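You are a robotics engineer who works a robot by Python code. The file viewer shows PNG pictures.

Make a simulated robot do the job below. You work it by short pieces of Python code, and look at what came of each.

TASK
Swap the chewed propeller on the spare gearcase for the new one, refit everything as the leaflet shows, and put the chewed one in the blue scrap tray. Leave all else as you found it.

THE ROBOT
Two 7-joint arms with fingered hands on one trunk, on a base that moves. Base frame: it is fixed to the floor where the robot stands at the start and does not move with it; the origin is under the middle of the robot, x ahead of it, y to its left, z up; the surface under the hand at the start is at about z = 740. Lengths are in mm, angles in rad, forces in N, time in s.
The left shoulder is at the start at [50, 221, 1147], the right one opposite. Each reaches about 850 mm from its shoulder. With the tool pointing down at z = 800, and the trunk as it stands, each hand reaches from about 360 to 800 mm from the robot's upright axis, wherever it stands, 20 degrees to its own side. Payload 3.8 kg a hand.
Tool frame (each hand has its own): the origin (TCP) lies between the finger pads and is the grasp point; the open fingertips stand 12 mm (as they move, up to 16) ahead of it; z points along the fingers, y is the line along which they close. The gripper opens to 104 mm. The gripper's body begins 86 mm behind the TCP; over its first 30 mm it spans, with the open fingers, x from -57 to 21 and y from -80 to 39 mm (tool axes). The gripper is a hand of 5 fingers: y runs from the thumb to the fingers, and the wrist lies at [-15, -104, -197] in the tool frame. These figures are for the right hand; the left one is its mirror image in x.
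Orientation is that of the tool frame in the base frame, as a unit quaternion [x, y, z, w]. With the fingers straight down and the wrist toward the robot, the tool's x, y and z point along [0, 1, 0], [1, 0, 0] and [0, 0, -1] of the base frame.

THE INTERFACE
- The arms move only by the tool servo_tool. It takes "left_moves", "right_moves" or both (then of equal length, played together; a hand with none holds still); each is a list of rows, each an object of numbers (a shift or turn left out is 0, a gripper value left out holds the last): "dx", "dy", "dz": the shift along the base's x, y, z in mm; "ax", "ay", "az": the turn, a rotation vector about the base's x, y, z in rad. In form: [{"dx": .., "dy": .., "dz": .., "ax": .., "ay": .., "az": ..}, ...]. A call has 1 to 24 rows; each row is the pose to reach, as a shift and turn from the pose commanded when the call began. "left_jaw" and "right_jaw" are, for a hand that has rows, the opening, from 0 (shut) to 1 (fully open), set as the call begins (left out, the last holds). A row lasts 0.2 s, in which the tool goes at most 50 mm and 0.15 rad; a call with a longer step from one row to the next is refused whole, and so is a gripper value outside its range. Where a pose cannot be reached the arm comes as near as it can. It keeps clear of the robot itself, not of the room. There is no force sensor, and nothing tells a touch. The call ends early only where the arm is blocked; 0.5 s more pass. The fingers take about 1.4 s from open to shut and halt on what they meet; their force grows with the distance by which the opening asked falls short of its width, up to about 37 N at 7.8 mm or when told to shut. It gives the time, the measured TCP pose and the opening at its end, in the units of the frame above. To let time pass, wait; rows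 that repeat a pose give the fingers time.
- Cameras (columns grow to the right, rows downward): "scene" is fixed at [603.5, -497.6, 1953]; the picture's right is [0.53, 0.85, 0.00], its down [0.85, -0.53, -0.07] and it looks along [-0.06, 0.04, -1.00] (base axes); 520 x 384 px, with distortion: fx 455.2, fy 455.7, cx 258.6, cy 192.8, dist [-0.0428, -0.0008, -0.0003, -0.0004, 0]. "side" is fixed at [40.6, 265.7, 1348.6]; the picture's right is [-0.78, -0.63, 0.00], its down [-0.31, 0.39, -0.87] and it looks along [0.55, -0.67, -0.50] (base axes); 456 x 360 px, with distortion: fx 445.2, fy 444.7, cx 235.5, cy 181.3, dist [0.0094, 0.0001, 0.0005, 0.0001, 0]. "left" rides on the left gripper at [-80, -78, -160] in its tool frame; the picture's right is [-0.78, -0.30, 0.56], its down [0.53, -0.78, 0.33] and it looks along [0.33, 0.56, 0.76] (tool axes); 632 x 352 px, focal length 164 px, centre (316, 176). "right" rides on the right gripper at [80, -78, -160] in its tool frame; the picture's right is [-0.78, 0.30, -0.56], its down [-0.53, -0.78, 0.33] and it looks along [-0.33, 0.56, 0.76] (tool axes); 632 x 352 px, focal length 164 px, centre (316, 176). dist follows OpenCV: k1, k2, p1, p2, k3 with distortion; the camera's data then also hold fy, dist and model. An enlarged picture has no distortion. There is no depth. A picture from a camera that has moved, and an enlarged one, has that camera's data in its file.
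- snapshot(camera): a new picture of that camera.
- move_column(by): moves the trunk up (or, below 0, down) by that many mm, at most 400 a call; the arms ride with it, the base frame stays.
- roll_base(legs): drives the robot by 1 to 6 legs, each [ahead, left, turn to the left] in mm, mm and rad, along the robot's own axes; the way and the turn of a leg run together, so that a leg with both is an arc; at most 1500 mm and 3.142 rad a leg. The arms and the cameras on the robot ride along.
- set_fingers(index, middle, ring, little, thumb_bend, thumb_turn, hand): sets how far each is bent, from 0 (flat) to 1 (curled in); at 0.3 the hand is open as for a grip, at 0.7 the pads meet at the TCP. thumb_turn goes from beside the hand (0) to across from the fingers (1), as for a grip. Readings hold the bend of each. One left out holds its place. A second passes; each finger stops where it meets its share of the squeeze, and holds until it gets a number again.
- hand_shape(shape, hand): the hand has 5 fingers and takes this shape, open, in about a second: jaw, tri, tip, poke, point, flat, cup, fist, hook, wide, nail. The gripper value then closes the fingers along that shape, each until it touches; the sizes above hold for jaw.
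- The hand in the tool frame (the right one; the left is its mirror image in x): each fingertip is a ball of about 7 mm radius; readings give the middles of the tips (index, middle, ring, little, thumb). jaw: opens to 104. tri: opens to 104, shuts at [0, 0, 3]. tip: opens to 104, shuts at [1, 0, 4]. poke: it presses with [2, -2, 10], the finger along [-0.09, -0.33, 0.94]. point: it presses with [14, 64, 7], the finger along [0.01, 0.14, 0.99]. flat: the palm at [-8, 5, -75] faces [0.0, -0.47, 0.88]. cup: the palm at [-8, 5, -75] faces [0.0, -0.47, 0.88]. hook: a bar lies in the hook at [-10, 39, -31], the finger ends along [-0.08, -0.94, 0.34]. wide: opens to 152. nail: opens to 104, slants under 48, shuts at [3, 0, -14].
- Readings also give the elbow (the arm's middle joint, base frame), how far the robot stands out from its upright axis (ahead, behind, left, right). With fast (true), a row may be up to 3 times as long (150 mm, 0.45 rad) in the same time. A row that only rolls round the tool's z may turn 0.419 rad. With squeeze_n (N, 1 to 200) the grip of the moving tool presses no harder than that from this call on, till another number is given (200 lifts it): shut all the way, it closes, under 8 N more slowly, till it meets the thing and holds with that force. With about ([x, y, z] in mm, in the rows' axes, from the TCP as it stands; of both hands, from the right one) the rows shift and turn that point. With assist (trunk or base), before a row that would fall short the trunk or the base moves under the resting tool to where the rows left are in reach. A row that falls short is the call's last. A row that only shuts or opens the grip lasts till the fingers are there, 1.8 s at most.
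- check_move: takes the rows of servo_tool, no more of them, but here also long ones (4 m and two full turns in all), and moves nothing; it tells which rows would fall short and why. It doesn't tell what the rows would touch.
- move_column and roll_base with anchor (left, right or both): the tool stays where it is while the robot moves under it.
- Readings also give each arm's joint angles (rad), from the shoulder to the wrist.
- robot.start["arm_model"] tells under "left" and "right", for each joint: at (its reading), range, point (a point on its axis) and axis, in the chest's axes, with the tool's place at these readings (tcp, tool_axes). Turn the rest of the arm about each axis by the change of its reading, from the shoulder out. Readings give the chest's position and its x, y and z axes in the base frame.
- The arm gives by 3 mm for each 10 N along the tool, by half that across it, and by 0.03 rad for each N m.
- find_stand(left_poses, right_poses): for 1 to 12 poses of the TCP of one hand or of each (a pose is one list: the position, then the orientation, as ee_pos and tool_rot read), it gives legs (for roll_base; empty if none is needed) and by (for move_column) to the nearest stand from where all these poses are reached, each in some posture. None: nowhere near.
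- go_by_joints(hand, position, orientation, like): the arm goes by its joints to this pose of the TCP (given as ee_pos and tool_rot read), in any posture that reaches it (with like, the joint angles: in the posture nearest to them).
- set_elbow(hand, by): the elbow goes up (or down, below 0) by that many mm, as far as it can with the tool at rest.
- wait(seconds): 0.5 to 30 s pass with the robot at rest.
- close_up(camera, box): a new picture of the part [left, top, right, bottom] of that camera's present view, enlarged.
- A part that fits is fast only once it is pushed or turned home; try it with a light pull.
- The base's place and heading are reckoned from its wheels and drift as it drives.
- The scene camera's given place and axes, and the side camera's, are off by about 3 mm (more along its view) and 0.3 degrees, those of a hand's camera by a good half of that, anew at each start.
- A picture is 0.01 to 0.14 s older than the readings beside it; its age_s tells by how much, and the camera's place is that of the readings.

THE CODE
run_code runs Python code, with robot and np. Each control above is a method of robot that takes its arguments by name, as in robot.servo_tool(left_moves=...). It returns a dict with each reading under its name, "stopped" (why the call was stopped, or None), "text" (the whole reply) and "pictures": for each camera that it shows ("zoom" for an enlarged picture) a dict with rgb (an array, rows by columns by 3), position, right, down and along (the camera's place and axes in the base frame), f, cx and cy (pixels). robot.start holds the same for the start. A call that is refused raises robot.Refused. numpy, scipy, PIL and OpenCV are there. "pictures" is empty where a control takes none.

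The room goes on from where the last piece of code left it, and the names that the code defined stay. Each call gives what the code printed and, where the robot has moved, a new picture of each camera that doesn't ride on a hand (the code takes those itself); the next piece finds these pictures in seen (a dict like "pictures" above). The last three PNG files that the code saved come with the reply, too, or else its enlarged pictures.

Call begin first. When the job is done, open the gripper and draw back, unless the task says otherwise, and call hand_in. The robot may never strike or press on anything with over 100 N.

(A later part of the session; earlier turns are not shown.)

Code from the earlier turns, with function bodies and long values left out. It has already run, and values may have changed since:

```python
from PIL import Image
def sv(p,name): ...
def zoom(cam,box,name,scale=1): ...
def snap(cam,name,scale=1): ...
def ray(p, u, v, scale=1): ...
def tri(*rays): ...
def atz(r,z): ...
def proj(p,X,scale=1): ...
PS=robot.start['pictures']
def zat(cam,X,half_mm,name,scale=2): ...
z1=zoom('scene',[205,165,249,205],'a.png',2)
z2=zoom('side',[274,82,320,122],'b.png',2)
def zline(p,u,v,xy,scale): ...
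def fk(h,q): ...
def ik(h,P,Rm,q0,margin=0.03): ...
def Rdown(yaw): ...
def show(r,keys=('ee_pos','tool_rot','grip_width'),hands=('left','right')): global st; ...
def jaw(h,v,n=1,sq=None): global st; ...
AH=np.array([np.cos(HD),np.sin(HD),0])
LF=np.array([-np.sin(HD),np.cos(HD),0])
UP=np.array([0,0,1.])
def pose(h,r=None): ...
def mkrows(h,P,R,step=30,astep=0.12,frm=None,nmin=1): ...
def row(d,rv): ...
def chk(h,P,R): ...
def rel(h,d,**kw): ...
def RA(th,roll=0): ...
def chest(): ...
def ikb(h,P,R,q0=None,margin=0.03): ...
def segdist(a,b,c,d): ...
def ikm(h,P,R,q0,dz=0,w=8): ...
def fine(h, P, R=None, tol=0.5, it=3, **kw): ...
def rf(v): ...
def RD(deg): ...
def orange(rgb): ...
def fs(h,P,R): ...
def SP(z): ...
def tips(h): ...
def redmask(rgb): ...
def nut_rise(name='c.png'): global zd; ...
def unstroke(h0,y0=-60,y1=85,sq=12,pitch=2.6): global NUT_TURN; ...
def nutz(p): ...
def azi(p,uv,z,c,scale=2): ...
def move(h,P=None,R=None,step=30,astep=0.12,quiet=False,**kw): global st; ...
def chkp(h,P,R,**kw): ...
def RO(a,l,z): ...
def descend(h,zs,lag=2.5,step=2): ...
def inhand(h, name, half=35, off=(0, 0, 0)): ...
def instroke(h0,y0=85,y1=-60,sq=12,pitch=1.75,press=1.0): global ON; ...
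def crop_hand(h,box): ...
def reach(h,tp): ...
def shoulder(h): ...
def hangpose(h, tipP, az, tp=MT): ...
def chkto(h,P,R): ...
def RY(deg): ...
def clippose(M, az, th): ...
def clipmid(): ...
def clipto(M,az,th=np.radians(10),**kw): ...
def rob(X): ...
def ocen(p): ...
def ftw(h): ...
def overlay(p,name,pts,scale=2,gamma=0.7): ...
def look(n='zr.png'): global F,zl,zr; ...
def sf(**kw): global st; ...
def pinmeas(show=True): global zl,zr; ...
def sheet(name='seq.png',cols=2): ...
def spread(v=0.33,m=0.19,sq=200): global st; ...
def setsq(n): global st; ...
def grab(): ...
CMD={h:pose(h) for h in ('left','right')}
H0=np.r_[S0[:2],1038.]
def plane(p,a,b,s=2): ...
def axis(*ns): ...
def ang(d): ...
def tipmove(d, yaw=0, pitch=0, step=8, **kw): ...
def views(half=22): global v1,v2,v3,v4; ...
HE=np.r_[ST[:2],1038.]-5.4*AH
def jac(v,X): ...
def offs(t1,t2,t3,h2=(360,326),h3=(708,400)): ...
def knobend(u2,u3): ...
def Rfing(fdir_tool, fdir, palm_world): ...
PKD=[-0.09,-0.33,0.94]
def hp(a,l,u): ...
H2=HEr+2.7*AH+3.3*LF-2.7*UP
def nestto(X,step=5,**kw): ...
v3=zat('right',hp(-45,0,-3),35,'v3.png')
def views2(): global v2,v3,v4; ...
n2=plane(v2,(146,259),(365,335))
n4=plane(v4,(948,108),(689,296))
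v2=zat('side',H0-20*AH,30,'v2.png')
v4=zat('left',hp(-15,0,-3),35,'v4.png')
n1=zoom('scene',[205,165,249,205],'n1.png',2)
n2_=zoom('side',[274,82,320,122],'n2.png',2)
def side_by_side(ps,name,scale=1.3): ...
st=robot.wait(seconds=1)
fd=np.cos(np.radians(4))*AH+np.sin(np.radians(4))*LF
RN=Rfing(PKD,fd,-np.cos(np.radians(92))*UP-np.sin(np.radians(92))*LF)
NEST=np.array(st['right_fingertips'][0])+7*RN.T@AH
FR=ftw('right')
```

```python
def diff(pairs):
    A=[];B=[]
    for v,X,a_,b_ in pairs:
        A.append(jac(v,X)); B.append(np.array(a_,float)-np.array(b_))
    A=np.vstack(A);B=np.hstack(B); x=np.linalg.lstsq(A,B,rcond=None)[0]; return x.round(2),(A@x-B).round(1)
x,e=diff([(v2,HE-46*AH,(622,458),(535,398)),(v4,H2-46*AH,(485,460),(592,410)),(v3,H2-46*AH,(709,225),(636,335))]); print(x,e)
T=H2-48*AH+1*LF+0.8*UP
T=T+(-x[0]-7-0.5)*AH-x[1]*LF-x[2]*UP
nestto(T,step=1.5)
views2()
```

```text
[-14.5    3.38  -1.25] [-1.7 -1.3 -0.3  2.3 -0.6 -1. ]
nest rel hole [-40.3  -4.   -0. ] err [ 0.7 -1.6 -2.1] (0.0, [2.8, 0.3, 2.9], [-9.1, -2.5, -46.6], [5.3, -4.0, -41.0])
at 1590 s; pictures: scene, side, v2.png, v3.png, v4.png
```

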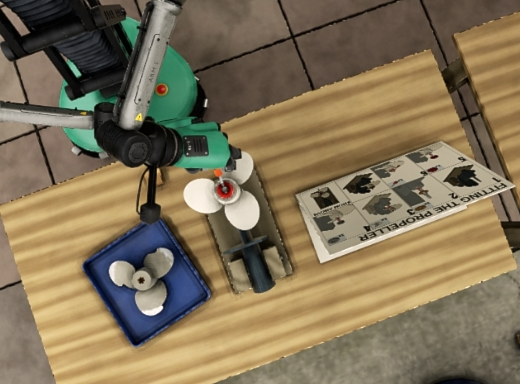

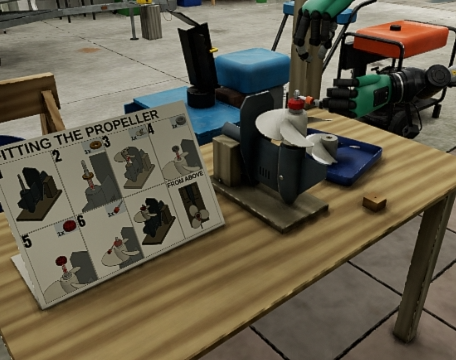

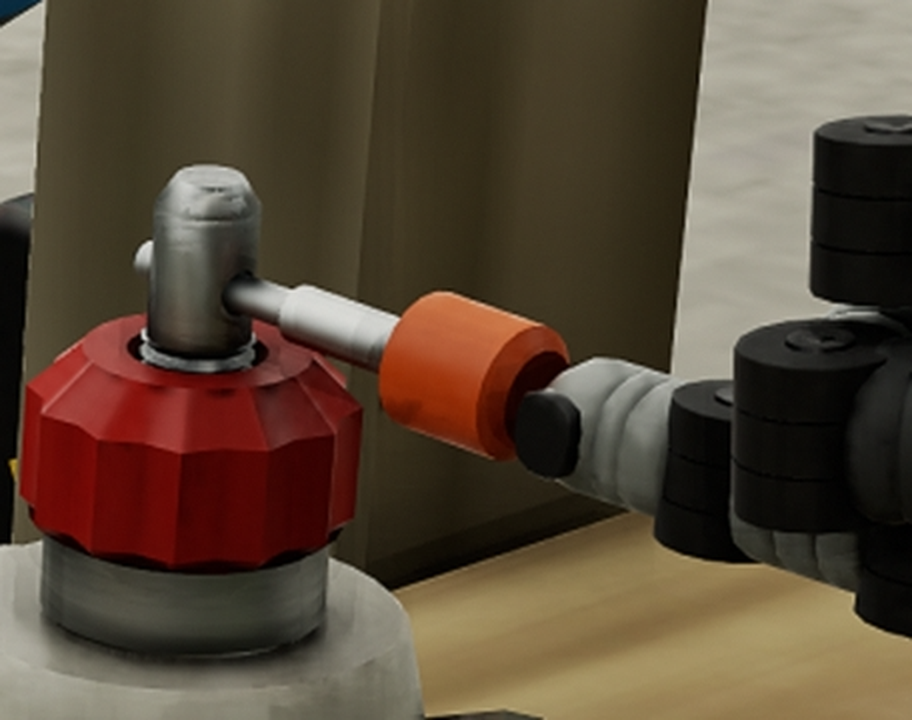

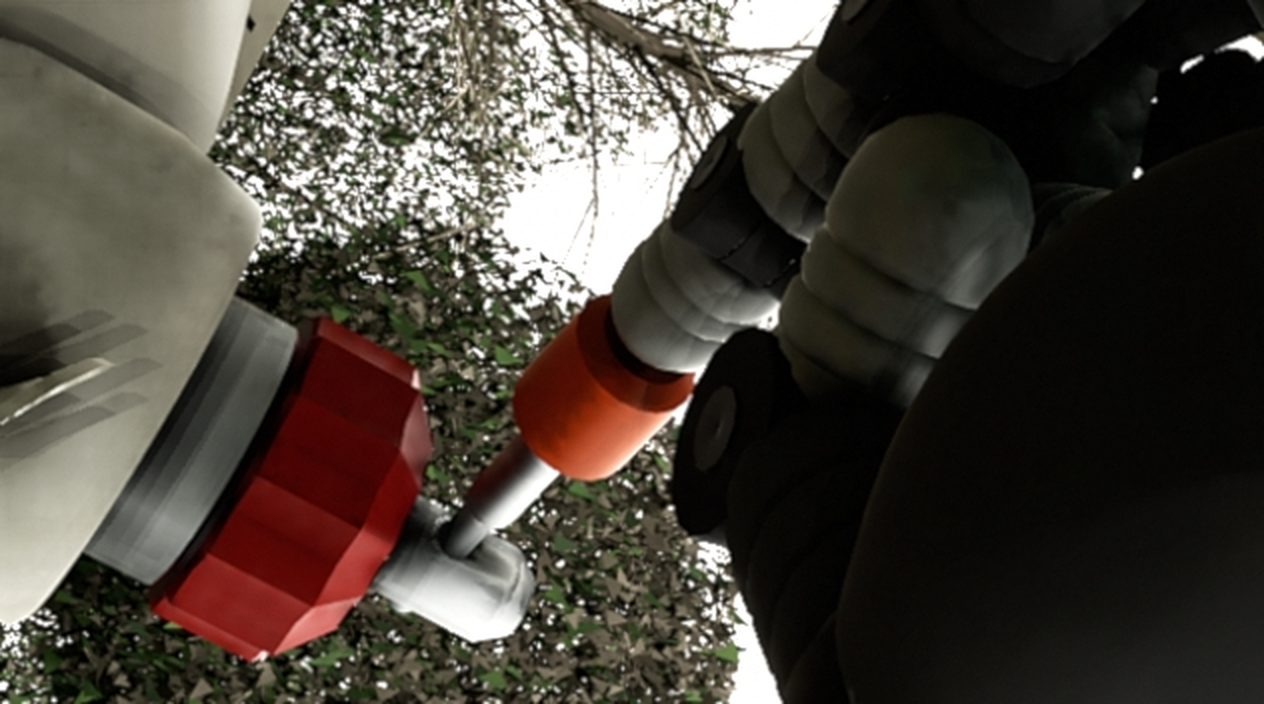

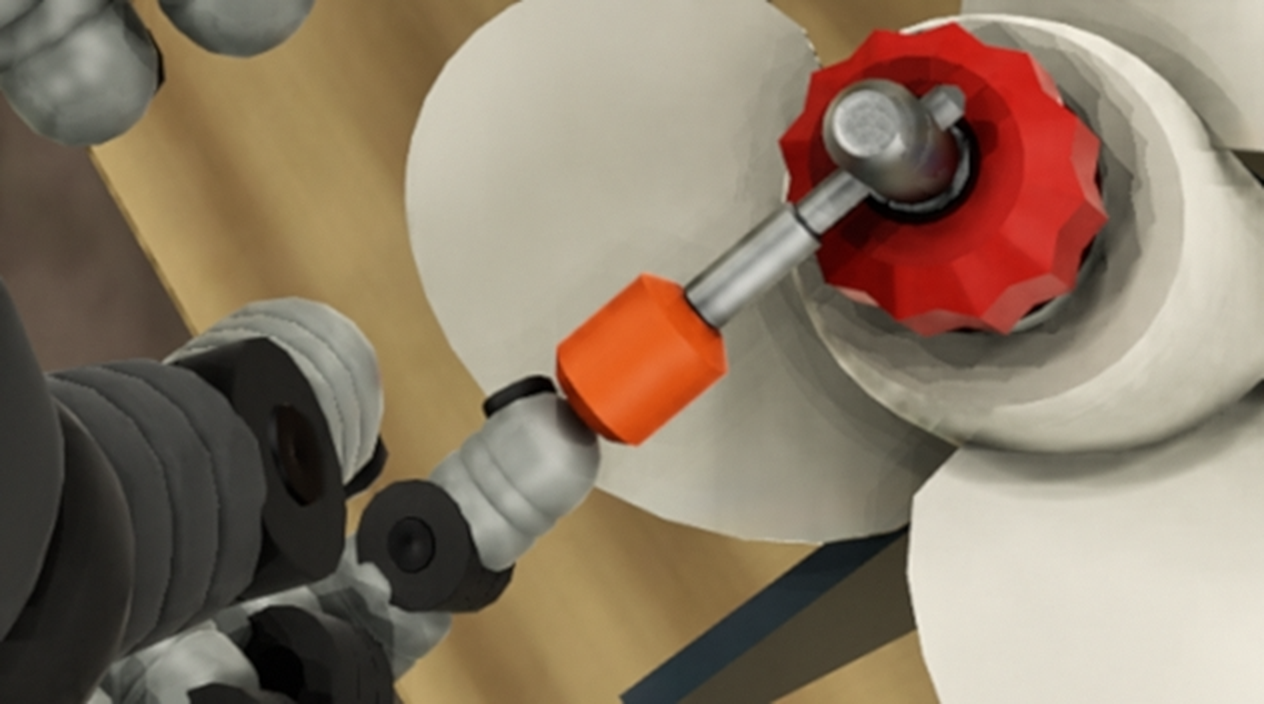

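```python
nestto(T+5*AH+0.3*LF,step=1)
views2()
```

```text
nest rel hole [-37.8  -4.3   0.3] err [-1.8 -2.2 -1.8] (0.0, [1.6, 1.1, 3.3], [-9.1, -2.5, -46.6], [5.3, -4.0, -41.0])
at 1591 s; pictures: scene, side, v2.png, v3.png, v4.png
```

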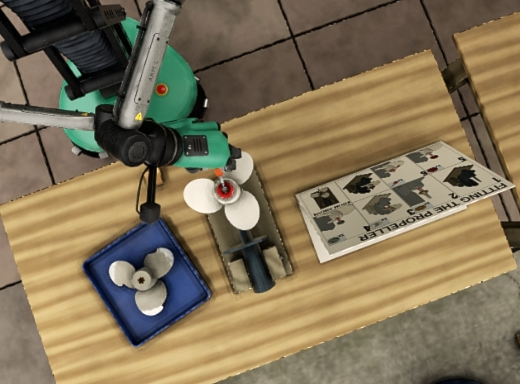

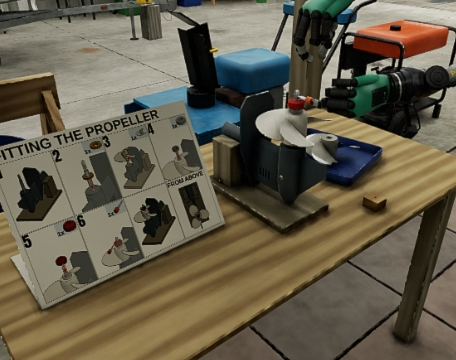

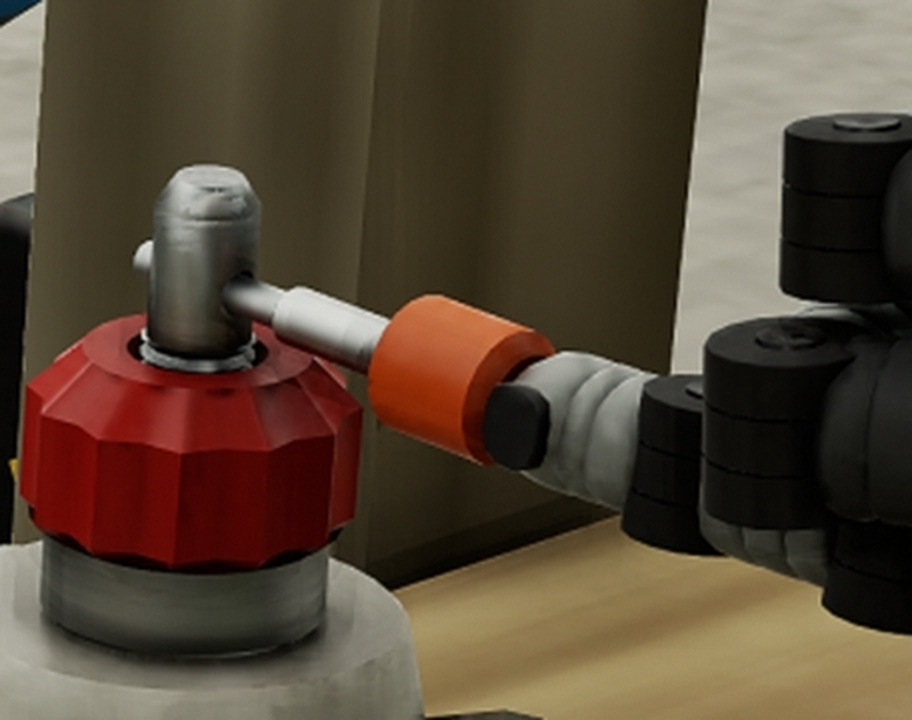

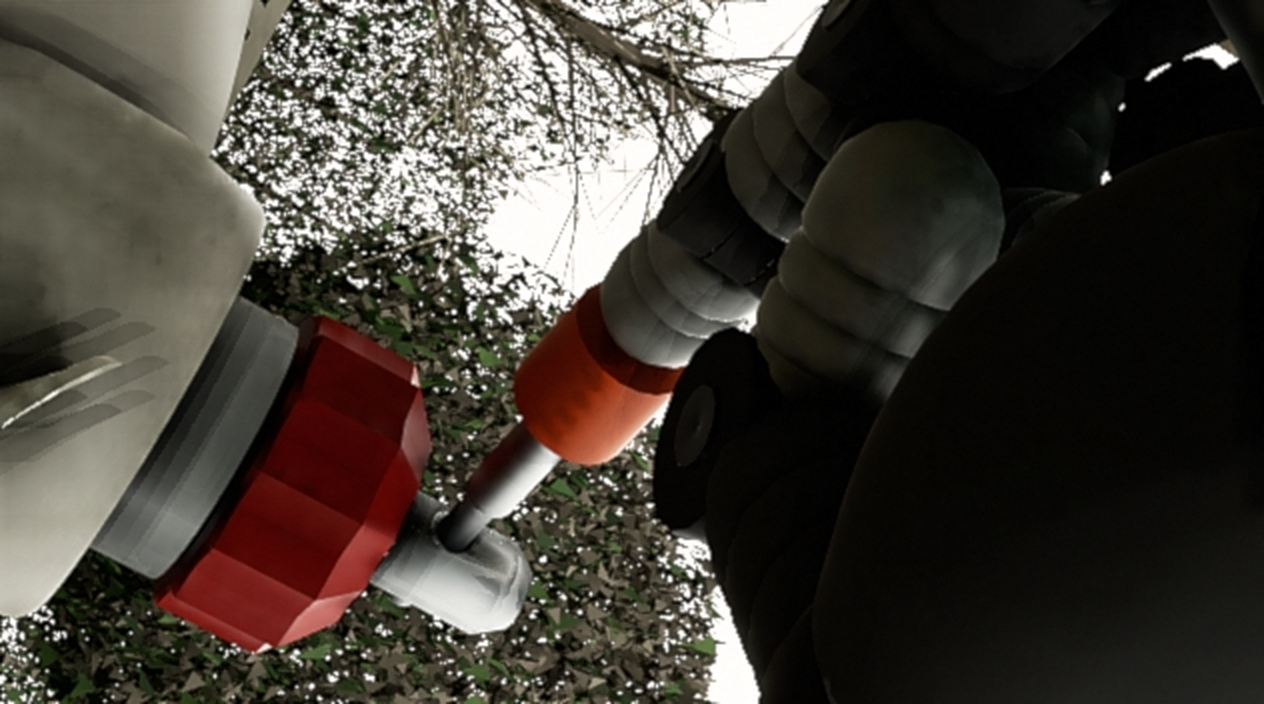

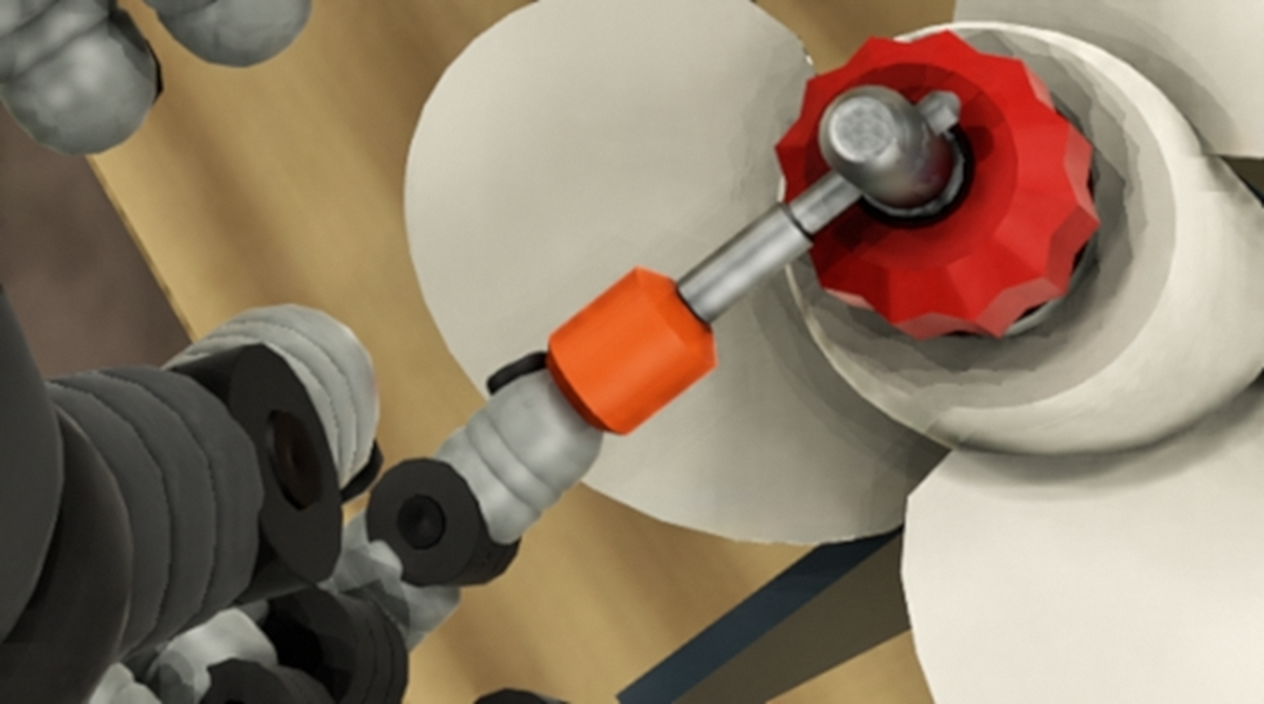

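```python
nestto(T+9*AH-0.7*LF+0.3*UP,step=1)
v1=zat('scene',H0-12*AH,30,'v1.png'); v2=zat('side',H0-35*AH,36,'v2.png'); v4=zat('left',hp(-30,0,-3),40,'v4.png')
```

```text
nest rel hole [-37.2  -2.6   0.3] err [-5.2  0.5 -2. ] (0.0, [1.5, -0.6, 2.5], [-9.1, -2.5, -46.6], [5.3, -4.0, -41.0])
at 1593 s; pictures: scene, side, v1.png, v2.png, v4.png
```

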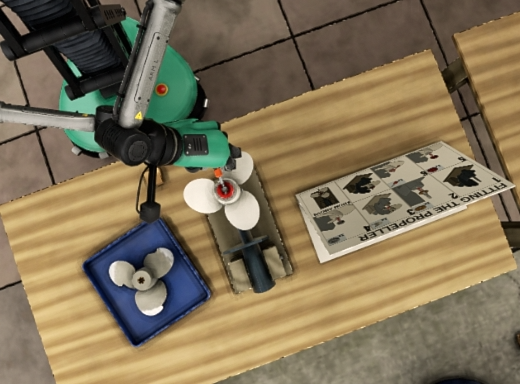

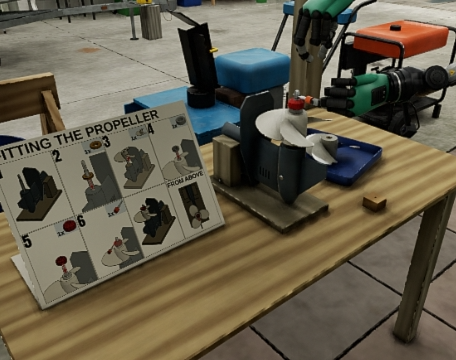

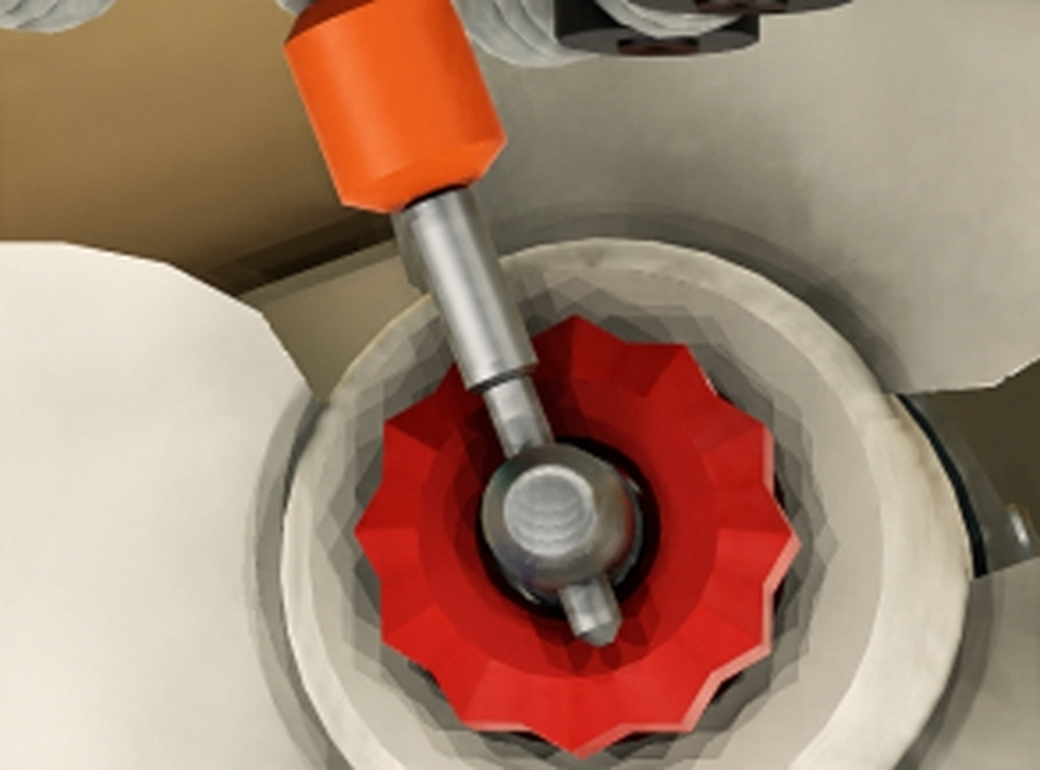

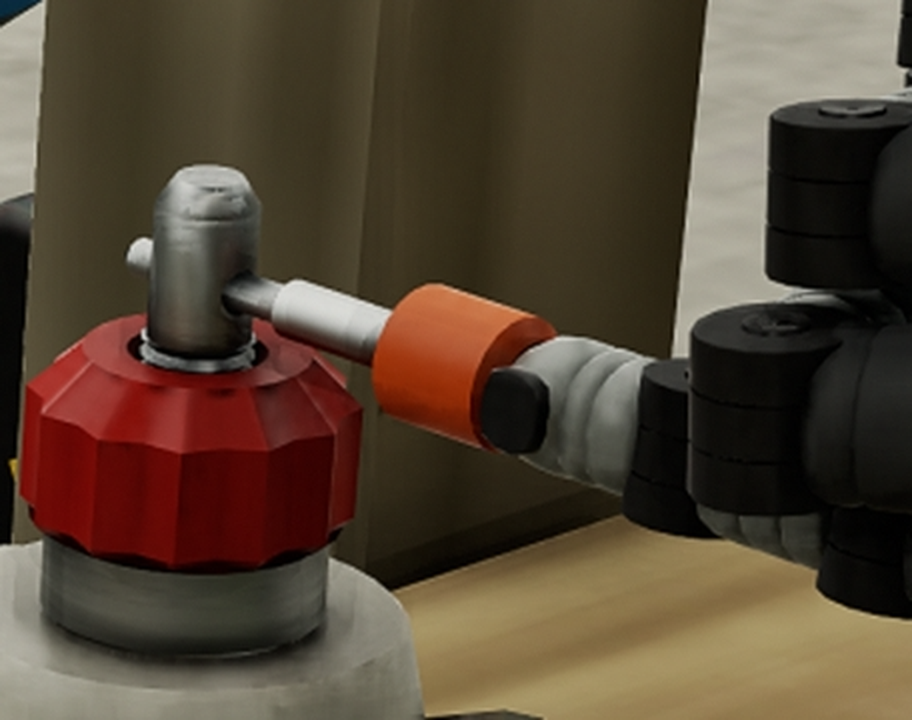

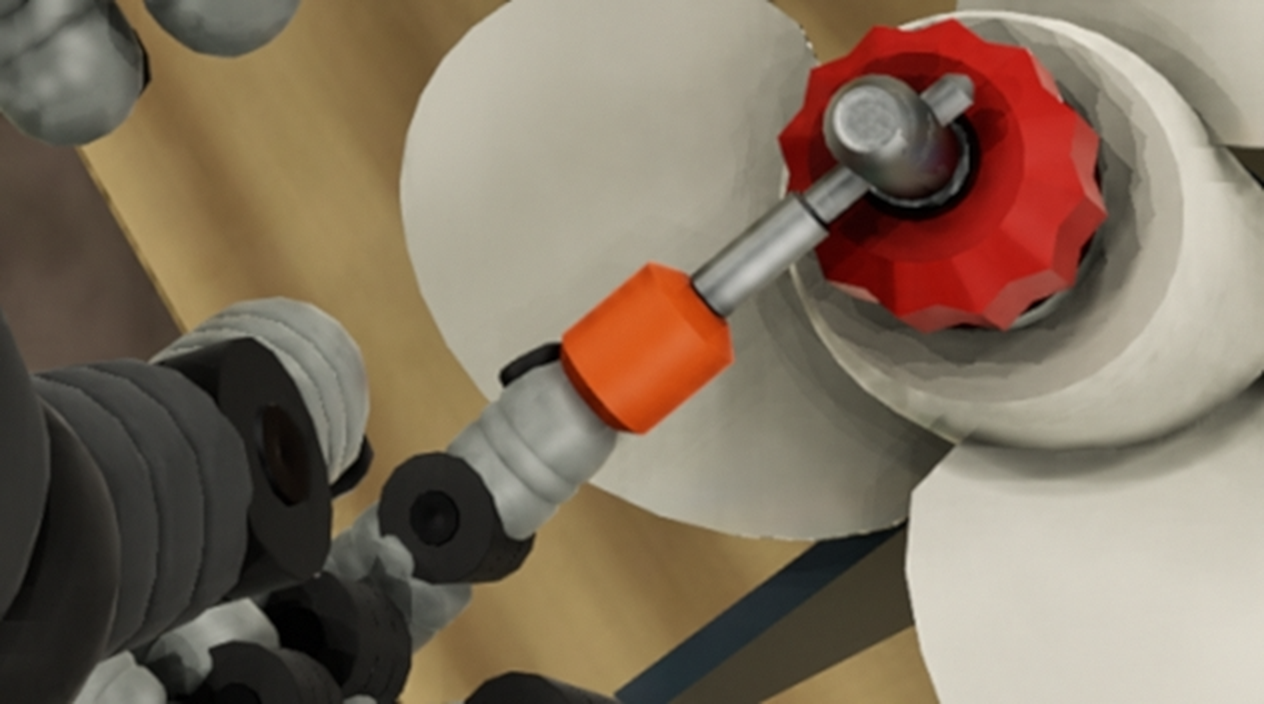

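```python
nestto(T+13*AH-0.4*LF+0.1*UP,step=1)
v1=zat('scene',H0-12*AH,30,'v1.png'); v2=zat('side',H0-35*AH,36,'v2.png'); v4=zat('left',hp(-30,0,-3),40,'v4.png')
```

```text
nest rel hole [-30.9  -3.4  -0.3] err [-2.9 -0.6 -2.5] (0.0, [1.2, 0.3, 3.1], [-9.1, -2.5, -46.6], [5.3, -4.0, -41.0])
at 1594 s; pictures: scene, side, v1.png, v2.png, v4.png
```

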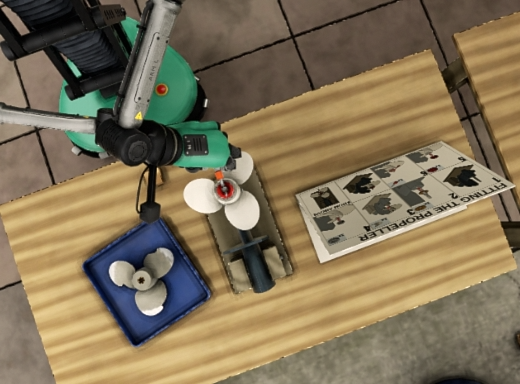

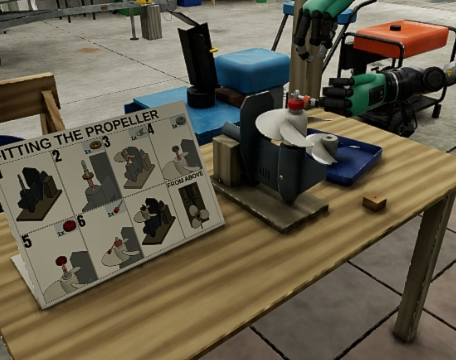

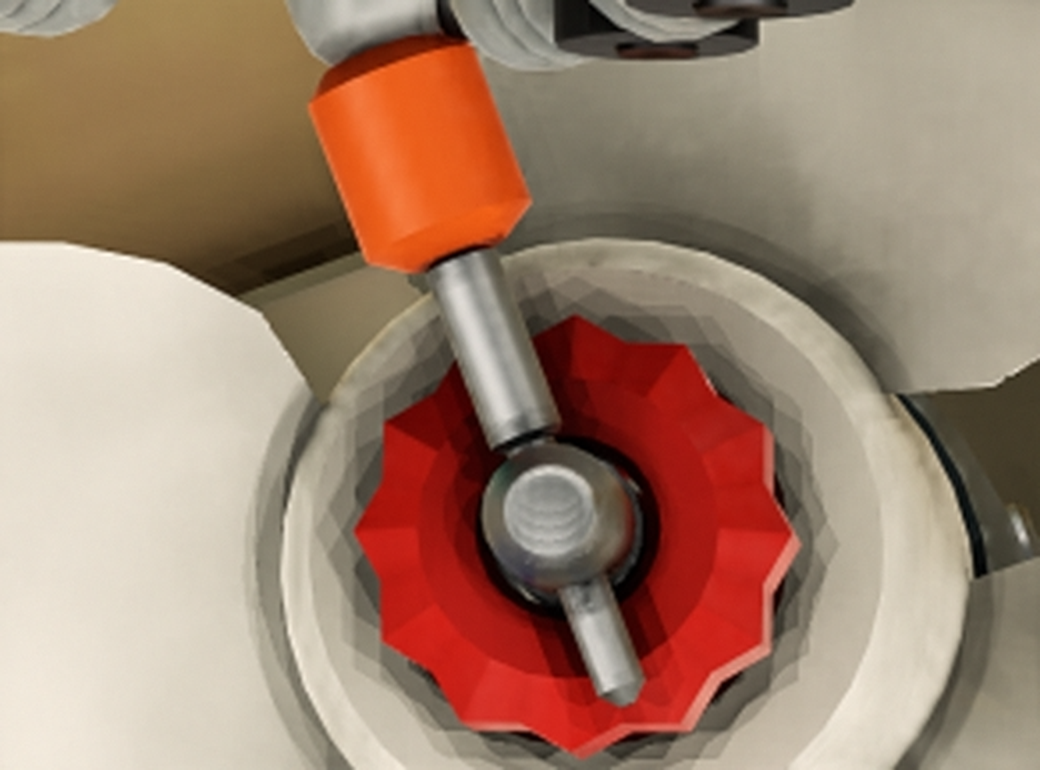

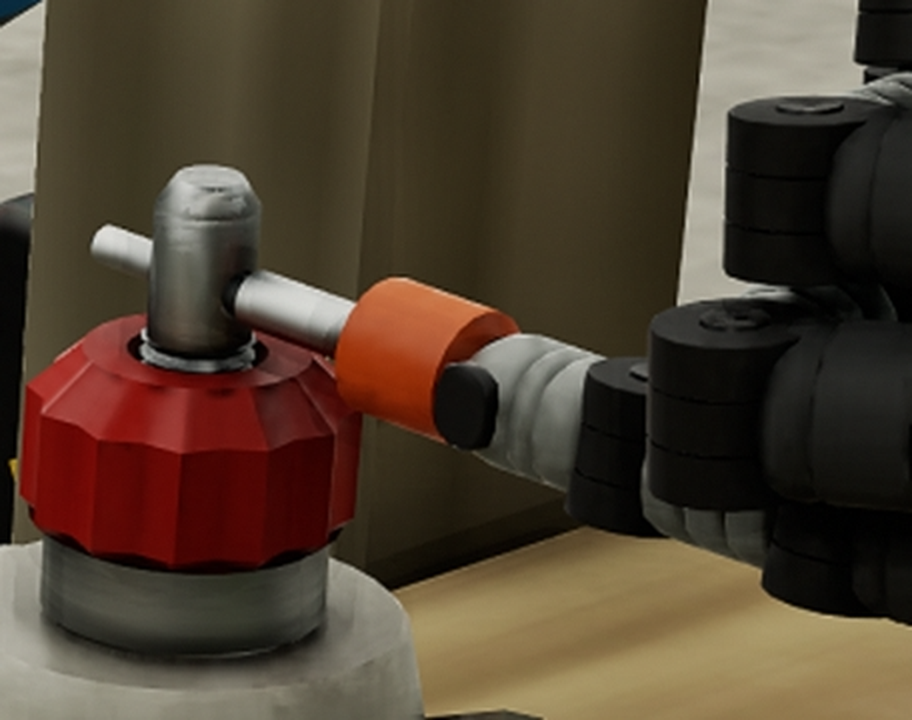

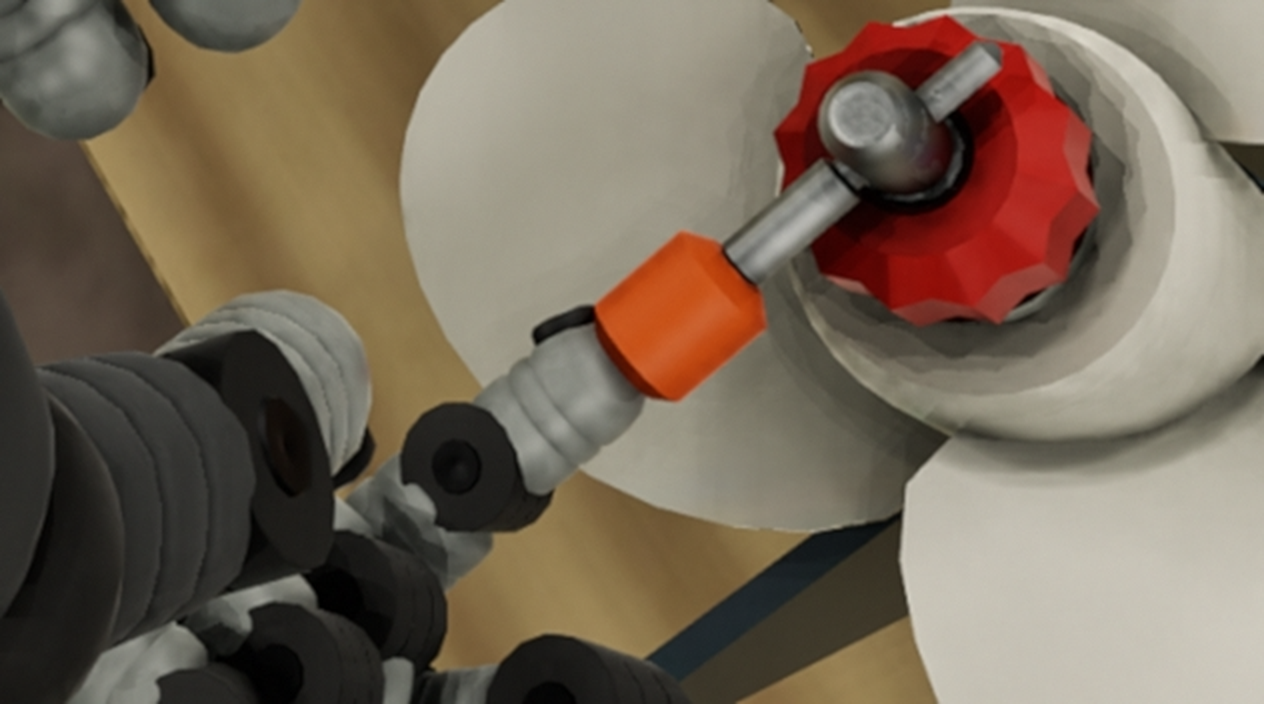

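```python
nestto(T+16*AH-0.4*LF+0.1*UP,step=1)
n1a=zoom('scene',[205,165,249,205],'n1.png',2)
nestto(T+4*AH-0.4*LF,step=3)
nestto(T-30*AH,step=10)
move('left',CMD['left'][0]+[0,0,15]-50*AH+30*LF,None,step=15)
n1=zoom('scene',[205,165,249,205],'n1.png',2); n2_=zoom('side',[274,82,320,122],'n2.png',2)
side_by_side([z1,n1a,n1],'c1.png',1.1); side_by_side([z2,n2_],'c2.png',1.5)
bl_=np.zeros_like(z1['rgb']); bl_[...,0]=z1['rgb'][...,0]; bl_[...,1]=n1['rgb'][...,0]; bl_[...,2]=n1['rgb'][...,0]
Image.fromarray(bl_).resize((1040,768),Image.LANCZOS).save('c3.png')
print(ocen(z1),ocen(n1),ocen(z2),ocen(n2_))
```

```text
nest rel hole [-29.9  -3.4   1.5] err [-4.9 -0.7 -0.7] (0.0, [1.2, 0.3, 3.1], [-9.1, -2.5, -46.6], [5.3, -4.0, -41.0])
nest rel hole [-37.   -3.2  -0.1] err [-0.  -0.5 -2.1] (0.0, [1.2, 0.3, 3.1], [-9.1, -2.5, -46.6], [5.3, -4.0, -41.0])
nest rel hole [-70.4  -4.6   0.6] err [ 0.6 -2.2 -1.5] (0.0, [2.2, -0.5, 3.5], [-9.1, -2.5, -46.6], [5.3, -4.0, -41.0])
left t=1599.7 pos [ 436.3 -471.4 1143.7] err [ 0.32 -1.67  1.57] roterr [ 0.21 -0.16  0.19] w 20.4
(242.67726610863002, 239.87685774946922) (280.09084547871805, 230.5925748215678) (204.8282322389167, 198.1616330247382) (204.31125501393703, 198.4762730301176)
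at 1600 s; pictures: scene, side, c1.png, c2.png, c3.png
```

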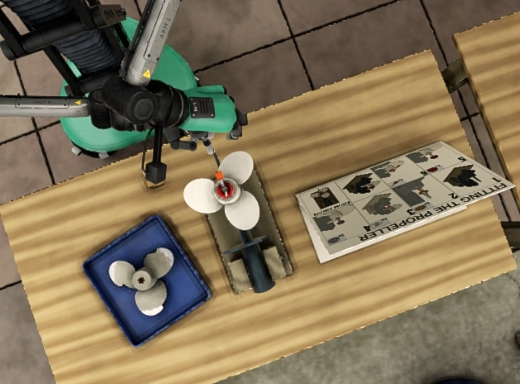

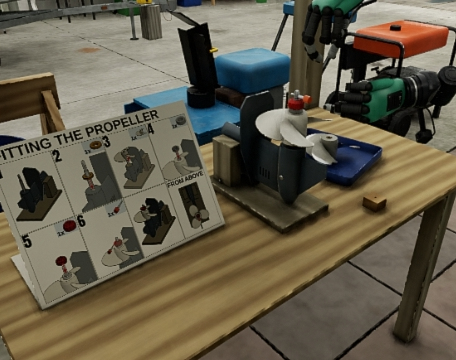

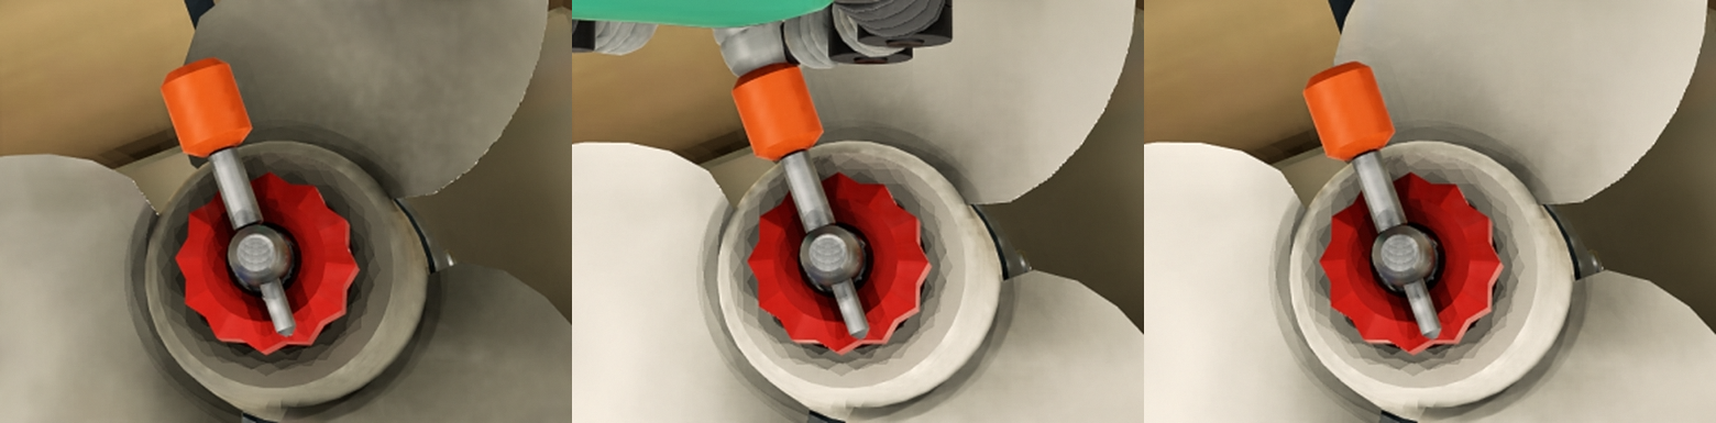

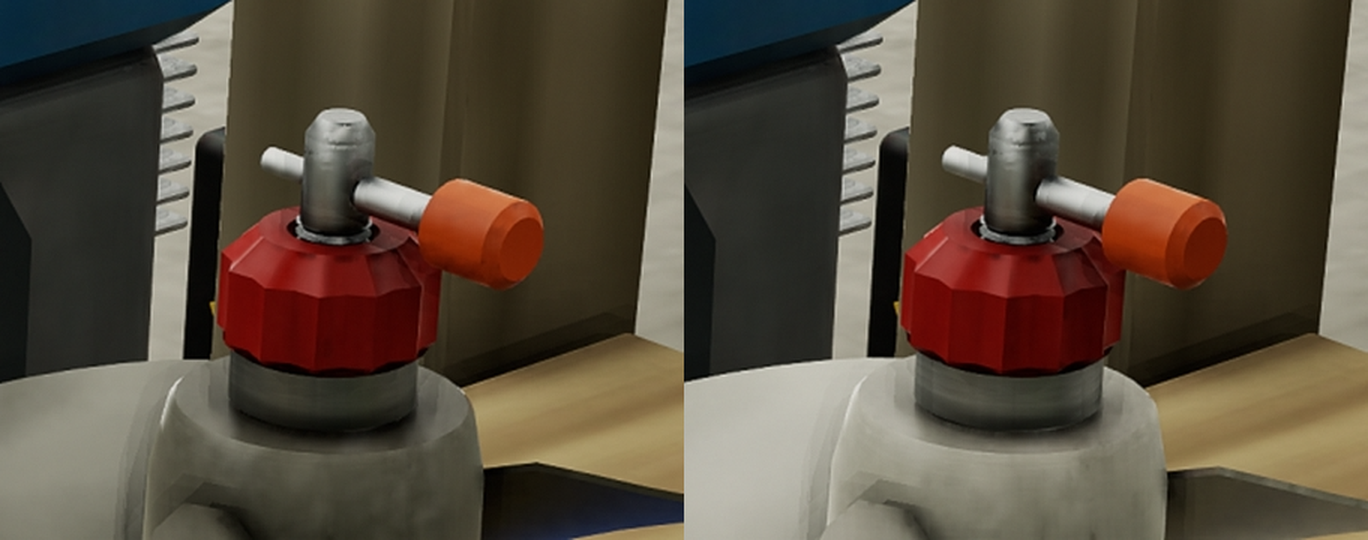

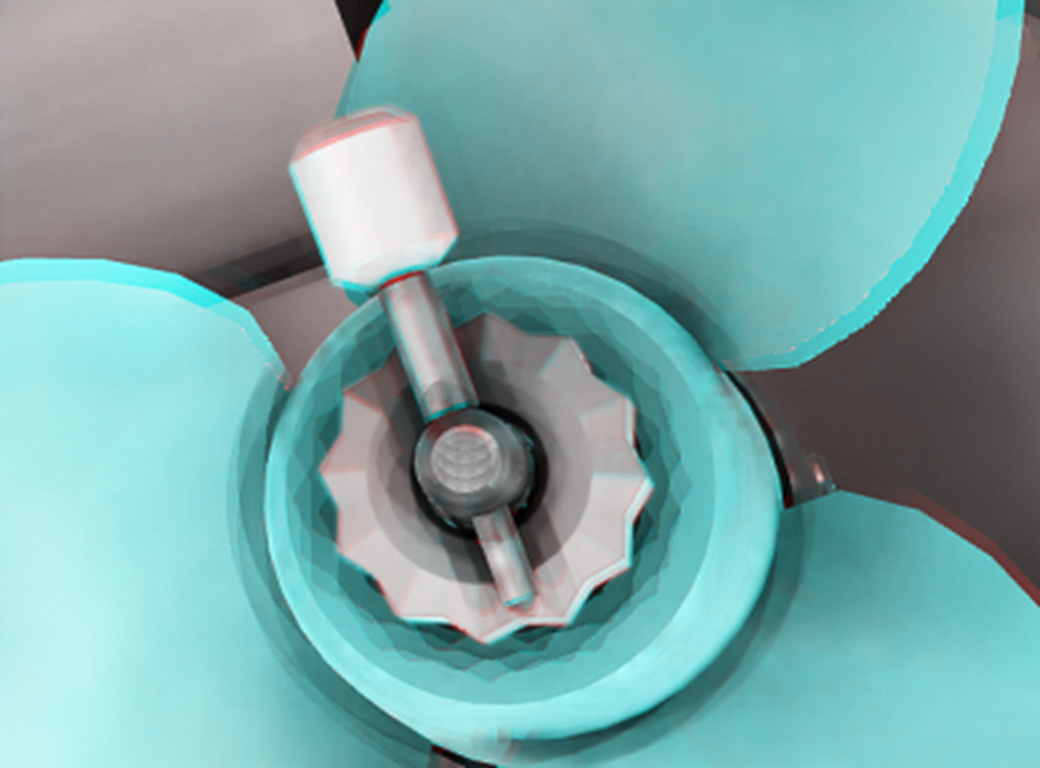

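```python
print(AH, LF, UP)
print({k:(np.round(v[0],1) if isinstance(v,(tuple,list)) else v) for k,v in CMD.items()})
r=robot.wait(seconds=0.5)
print(r['text'])
```

```text
[ 0.98 -0.21  0.  ] [0.21 0.98 0.  ] [0. 0. 1.]
{'left': array([ 436. , -469.7, 1142.1]), 'right': array([ 432. , -502.7, 1037.5])}
t: 1600.2
left_ee_pos: [437.9, -470.3, 1144.0]
left_tool_rot: [0.198, 0.98, -0.003, 0.019]
left_grip_width: 20.4
left_shape: tri
left_bend: [0.62, 0.62, 0.95, 0.96, 0.62, 1.0]
left_fingertips: [[-8.1, 16.7, 3.9], [9.3, 16.5, 4.4], [25.1, -6.6, -56.0], [35.7, -9.1, -61.7], [0.2, -18.2, 3.3]]
left_joint angles: [1.984, 0.806, -2.117, 1.712, 1.278, -1.656, 2.225]
left_elbow: [177.2, -310.6, 1420.9]
right_ee_pos: [432.9, -504.6, 1036.5]
right_tool_rot: [-0.085, 0.74, 0.05, 0.665]
right_grip_width: 0.0
right_shape: poke
right_bend: [0.71, 0.93, 0.95, 0.96, 1.0, 1.0]
right_fingertips: [[2.2, -0.5, 3.5], [-9.1, -2.5, -46.6], [-24.9, -7.6, -54.9], [-37.2, -9.0, -61.8], [5.3, -4.0, -41.0]]
right_joint angles: [0.942, -0.014, -1.597, 1.159, -1.133, -0.262, 0.623]
right_elbow: [86.7, -905.5, 1171.5]
trunk travel left (down, up): [-414.0, 43.0]
robot x, y, heading: [-120.0, -671.0, -0.196]
stands out: [535.0, 351.0, 493.0, 362.0]
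chest position: [-145.7, -668.7, 1346.9]
chest axes: [[0.9815, -0.1914, -0.0052], [0.1914, 0.9815, -0.0002], [0.0051, -0.0008, 1.0]]
at 1600 s; pictures: scene, side
```

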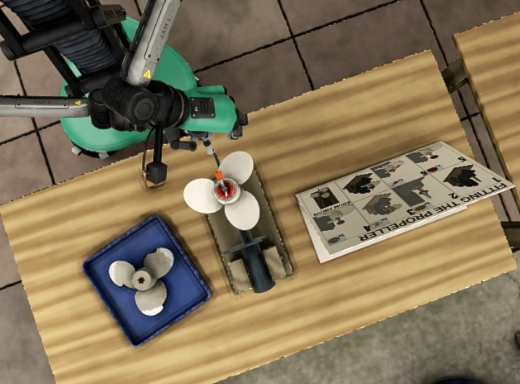

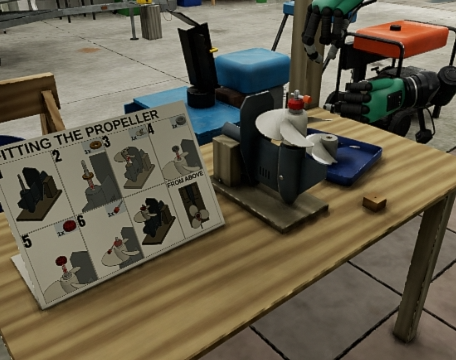

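```python
st=r
pR,RR=CMD['right']; pL,RL=CMD['left']
tR=pR-60*AH
print(chkto('right',tR,RR))
tR2=pR-60*AH-160*LF
print(chkto('right',tR2,RR))
tL=pL-60*AH+120*LF
print(chkto('left',tL,RL))
ok=move('left',tL,RL,step=25)
ok=move('right',pR-40*AH-10*LF,RR,step=20)
ok=move('right',tR2,RR,step=25)
print(st['text'])
```

```text
every row is in reach
every row is in reach
every row is in reach
left t=1602.0 pos [ 403.8 -340.2 1143.9] err [ 1.11 -0.44  1.77] roterr [ 0.1  -0.14  0.19] w 20.4
right t=1603.1 pos [ 392.  -505.6 1034.4] err [ 1.24 -1.58 -3.07] roterr [-0.38  0.13  0.02] w 0.0
right t=1604.9 pos [ 338.4 -648.  1036.5] err [-1.11 -1.6  -0.97] roterr [-0.3   0.21  0.09] w 0.0
t: 1604.9
left_ee_pos: [403.5, -340.5, 1144.4]
left_tool_rot: [0.198, 0.98, -0.005, 0.019]
left_grip_width: 20.4
left_shape: tri
left_bend: [0.62, 0.62, 0.95, 0.96, 0.62, 1.0]
left_fingertips: [[-8.1, 16.7, 3.9], [9.3, 16.5, 4.4], [25.1, -6.6, -56.0], [35.7, -9.1, -61.7], [0.2, -18.2, 3.3]]
left_joint angles: [2.073, 1.251, -2.15, 1.906, 1.075, -1.658, 2.002]
left_elbow: [91.0, -215.3, 1384.4]
right_ee_pos: [338.4, -648.0, 1036.5]
right_tool_rot: [-0.085, 0.741, 0.051, 0.665]
right_grip_width: 0.0
right_shape: poke
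right_bend: [0.71, 0.93, 0.95, 0.96, 1.0, 1.0]
right_fingertips: [[2.2, -0.5, 3.5], [-9.1, -2.5, -46.6], [-24.9, -7.6, -54.9], [-37.2, -9.0, -61.8], [5.3, -4.0, -41.0]]
right_joint angles: [0.93, 0.574, -1.679, 1.822, -1.086, -0.372, 0.527]
right_elbow: [28.4, -1064.4, 1184.0]
right joints allow a turn about the tool's z of: [2.967, -3.491]
trunk travel left (down, up): [-414.0, 43.0]
robot x, y, heading: [-120.0, -671.0, -0.196]
stands out: [477.0, 351.0, 563.0, 419.0]
chest position: [-147.6, -669.8, 1343.8]
chest axes: [[0.9815, -0.1914, -0.0057], [0.1914, 0.9815, 0.0002], [0.0056, -0.0013, 1.0]]
at 1605 s; pictures: scene, side
```

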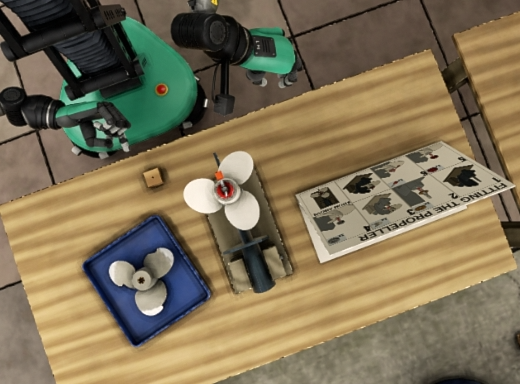

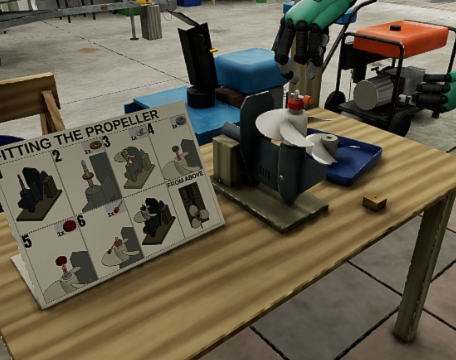

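```python
r=robot.hand_shape(shape='jaw',hand='right'); st=r
r=robot.hand_shape(shape='jaw',hand='left'); st=r
r=robot.servo_tool(left_moves=[{'dx':0}],right_moves=[{'dx':0}],left_jaw=1.0,right_jaw=1.0); st=r
print(r['left_grip_width'],r['right_grip_width'],r['stopped'])
a=robot.snapshot(camera='scene')['pictures']['scene']; b=robot.snapshot(camera='side')['pictures']['side']
def sbs(x,y,name,s=1.5):
    im=Image.fromarray(np.hstack([x,y])); im=im.resize((int(im.width*s),int(im.height*s)),Image.LANCZOS); im.save(name)
sbs(PS['scene']['rgb'],a['rgb'],'cmp_scene.png'); sbs(PS['side']['rgb'],b['rgb'],'cmp_side.png')
z1=robot.close_up(camera='scene',box=[170,140,290,230])['pictures']['zoom']['rgb']
z2=robot.close_up(camera='side',box=[245,75,345,155])['pictures']['zoom']['rgb']
h=min(z1.shape[0],z2.shape[0])
sbs(z1[:h],z2[:h],'final_zoom.png',1.5)
```

```text
95.4 98.2 None
at 1609 s; pictures: scene, side, cmp_scene.png, cmp_side.png, final_zoom.png
```

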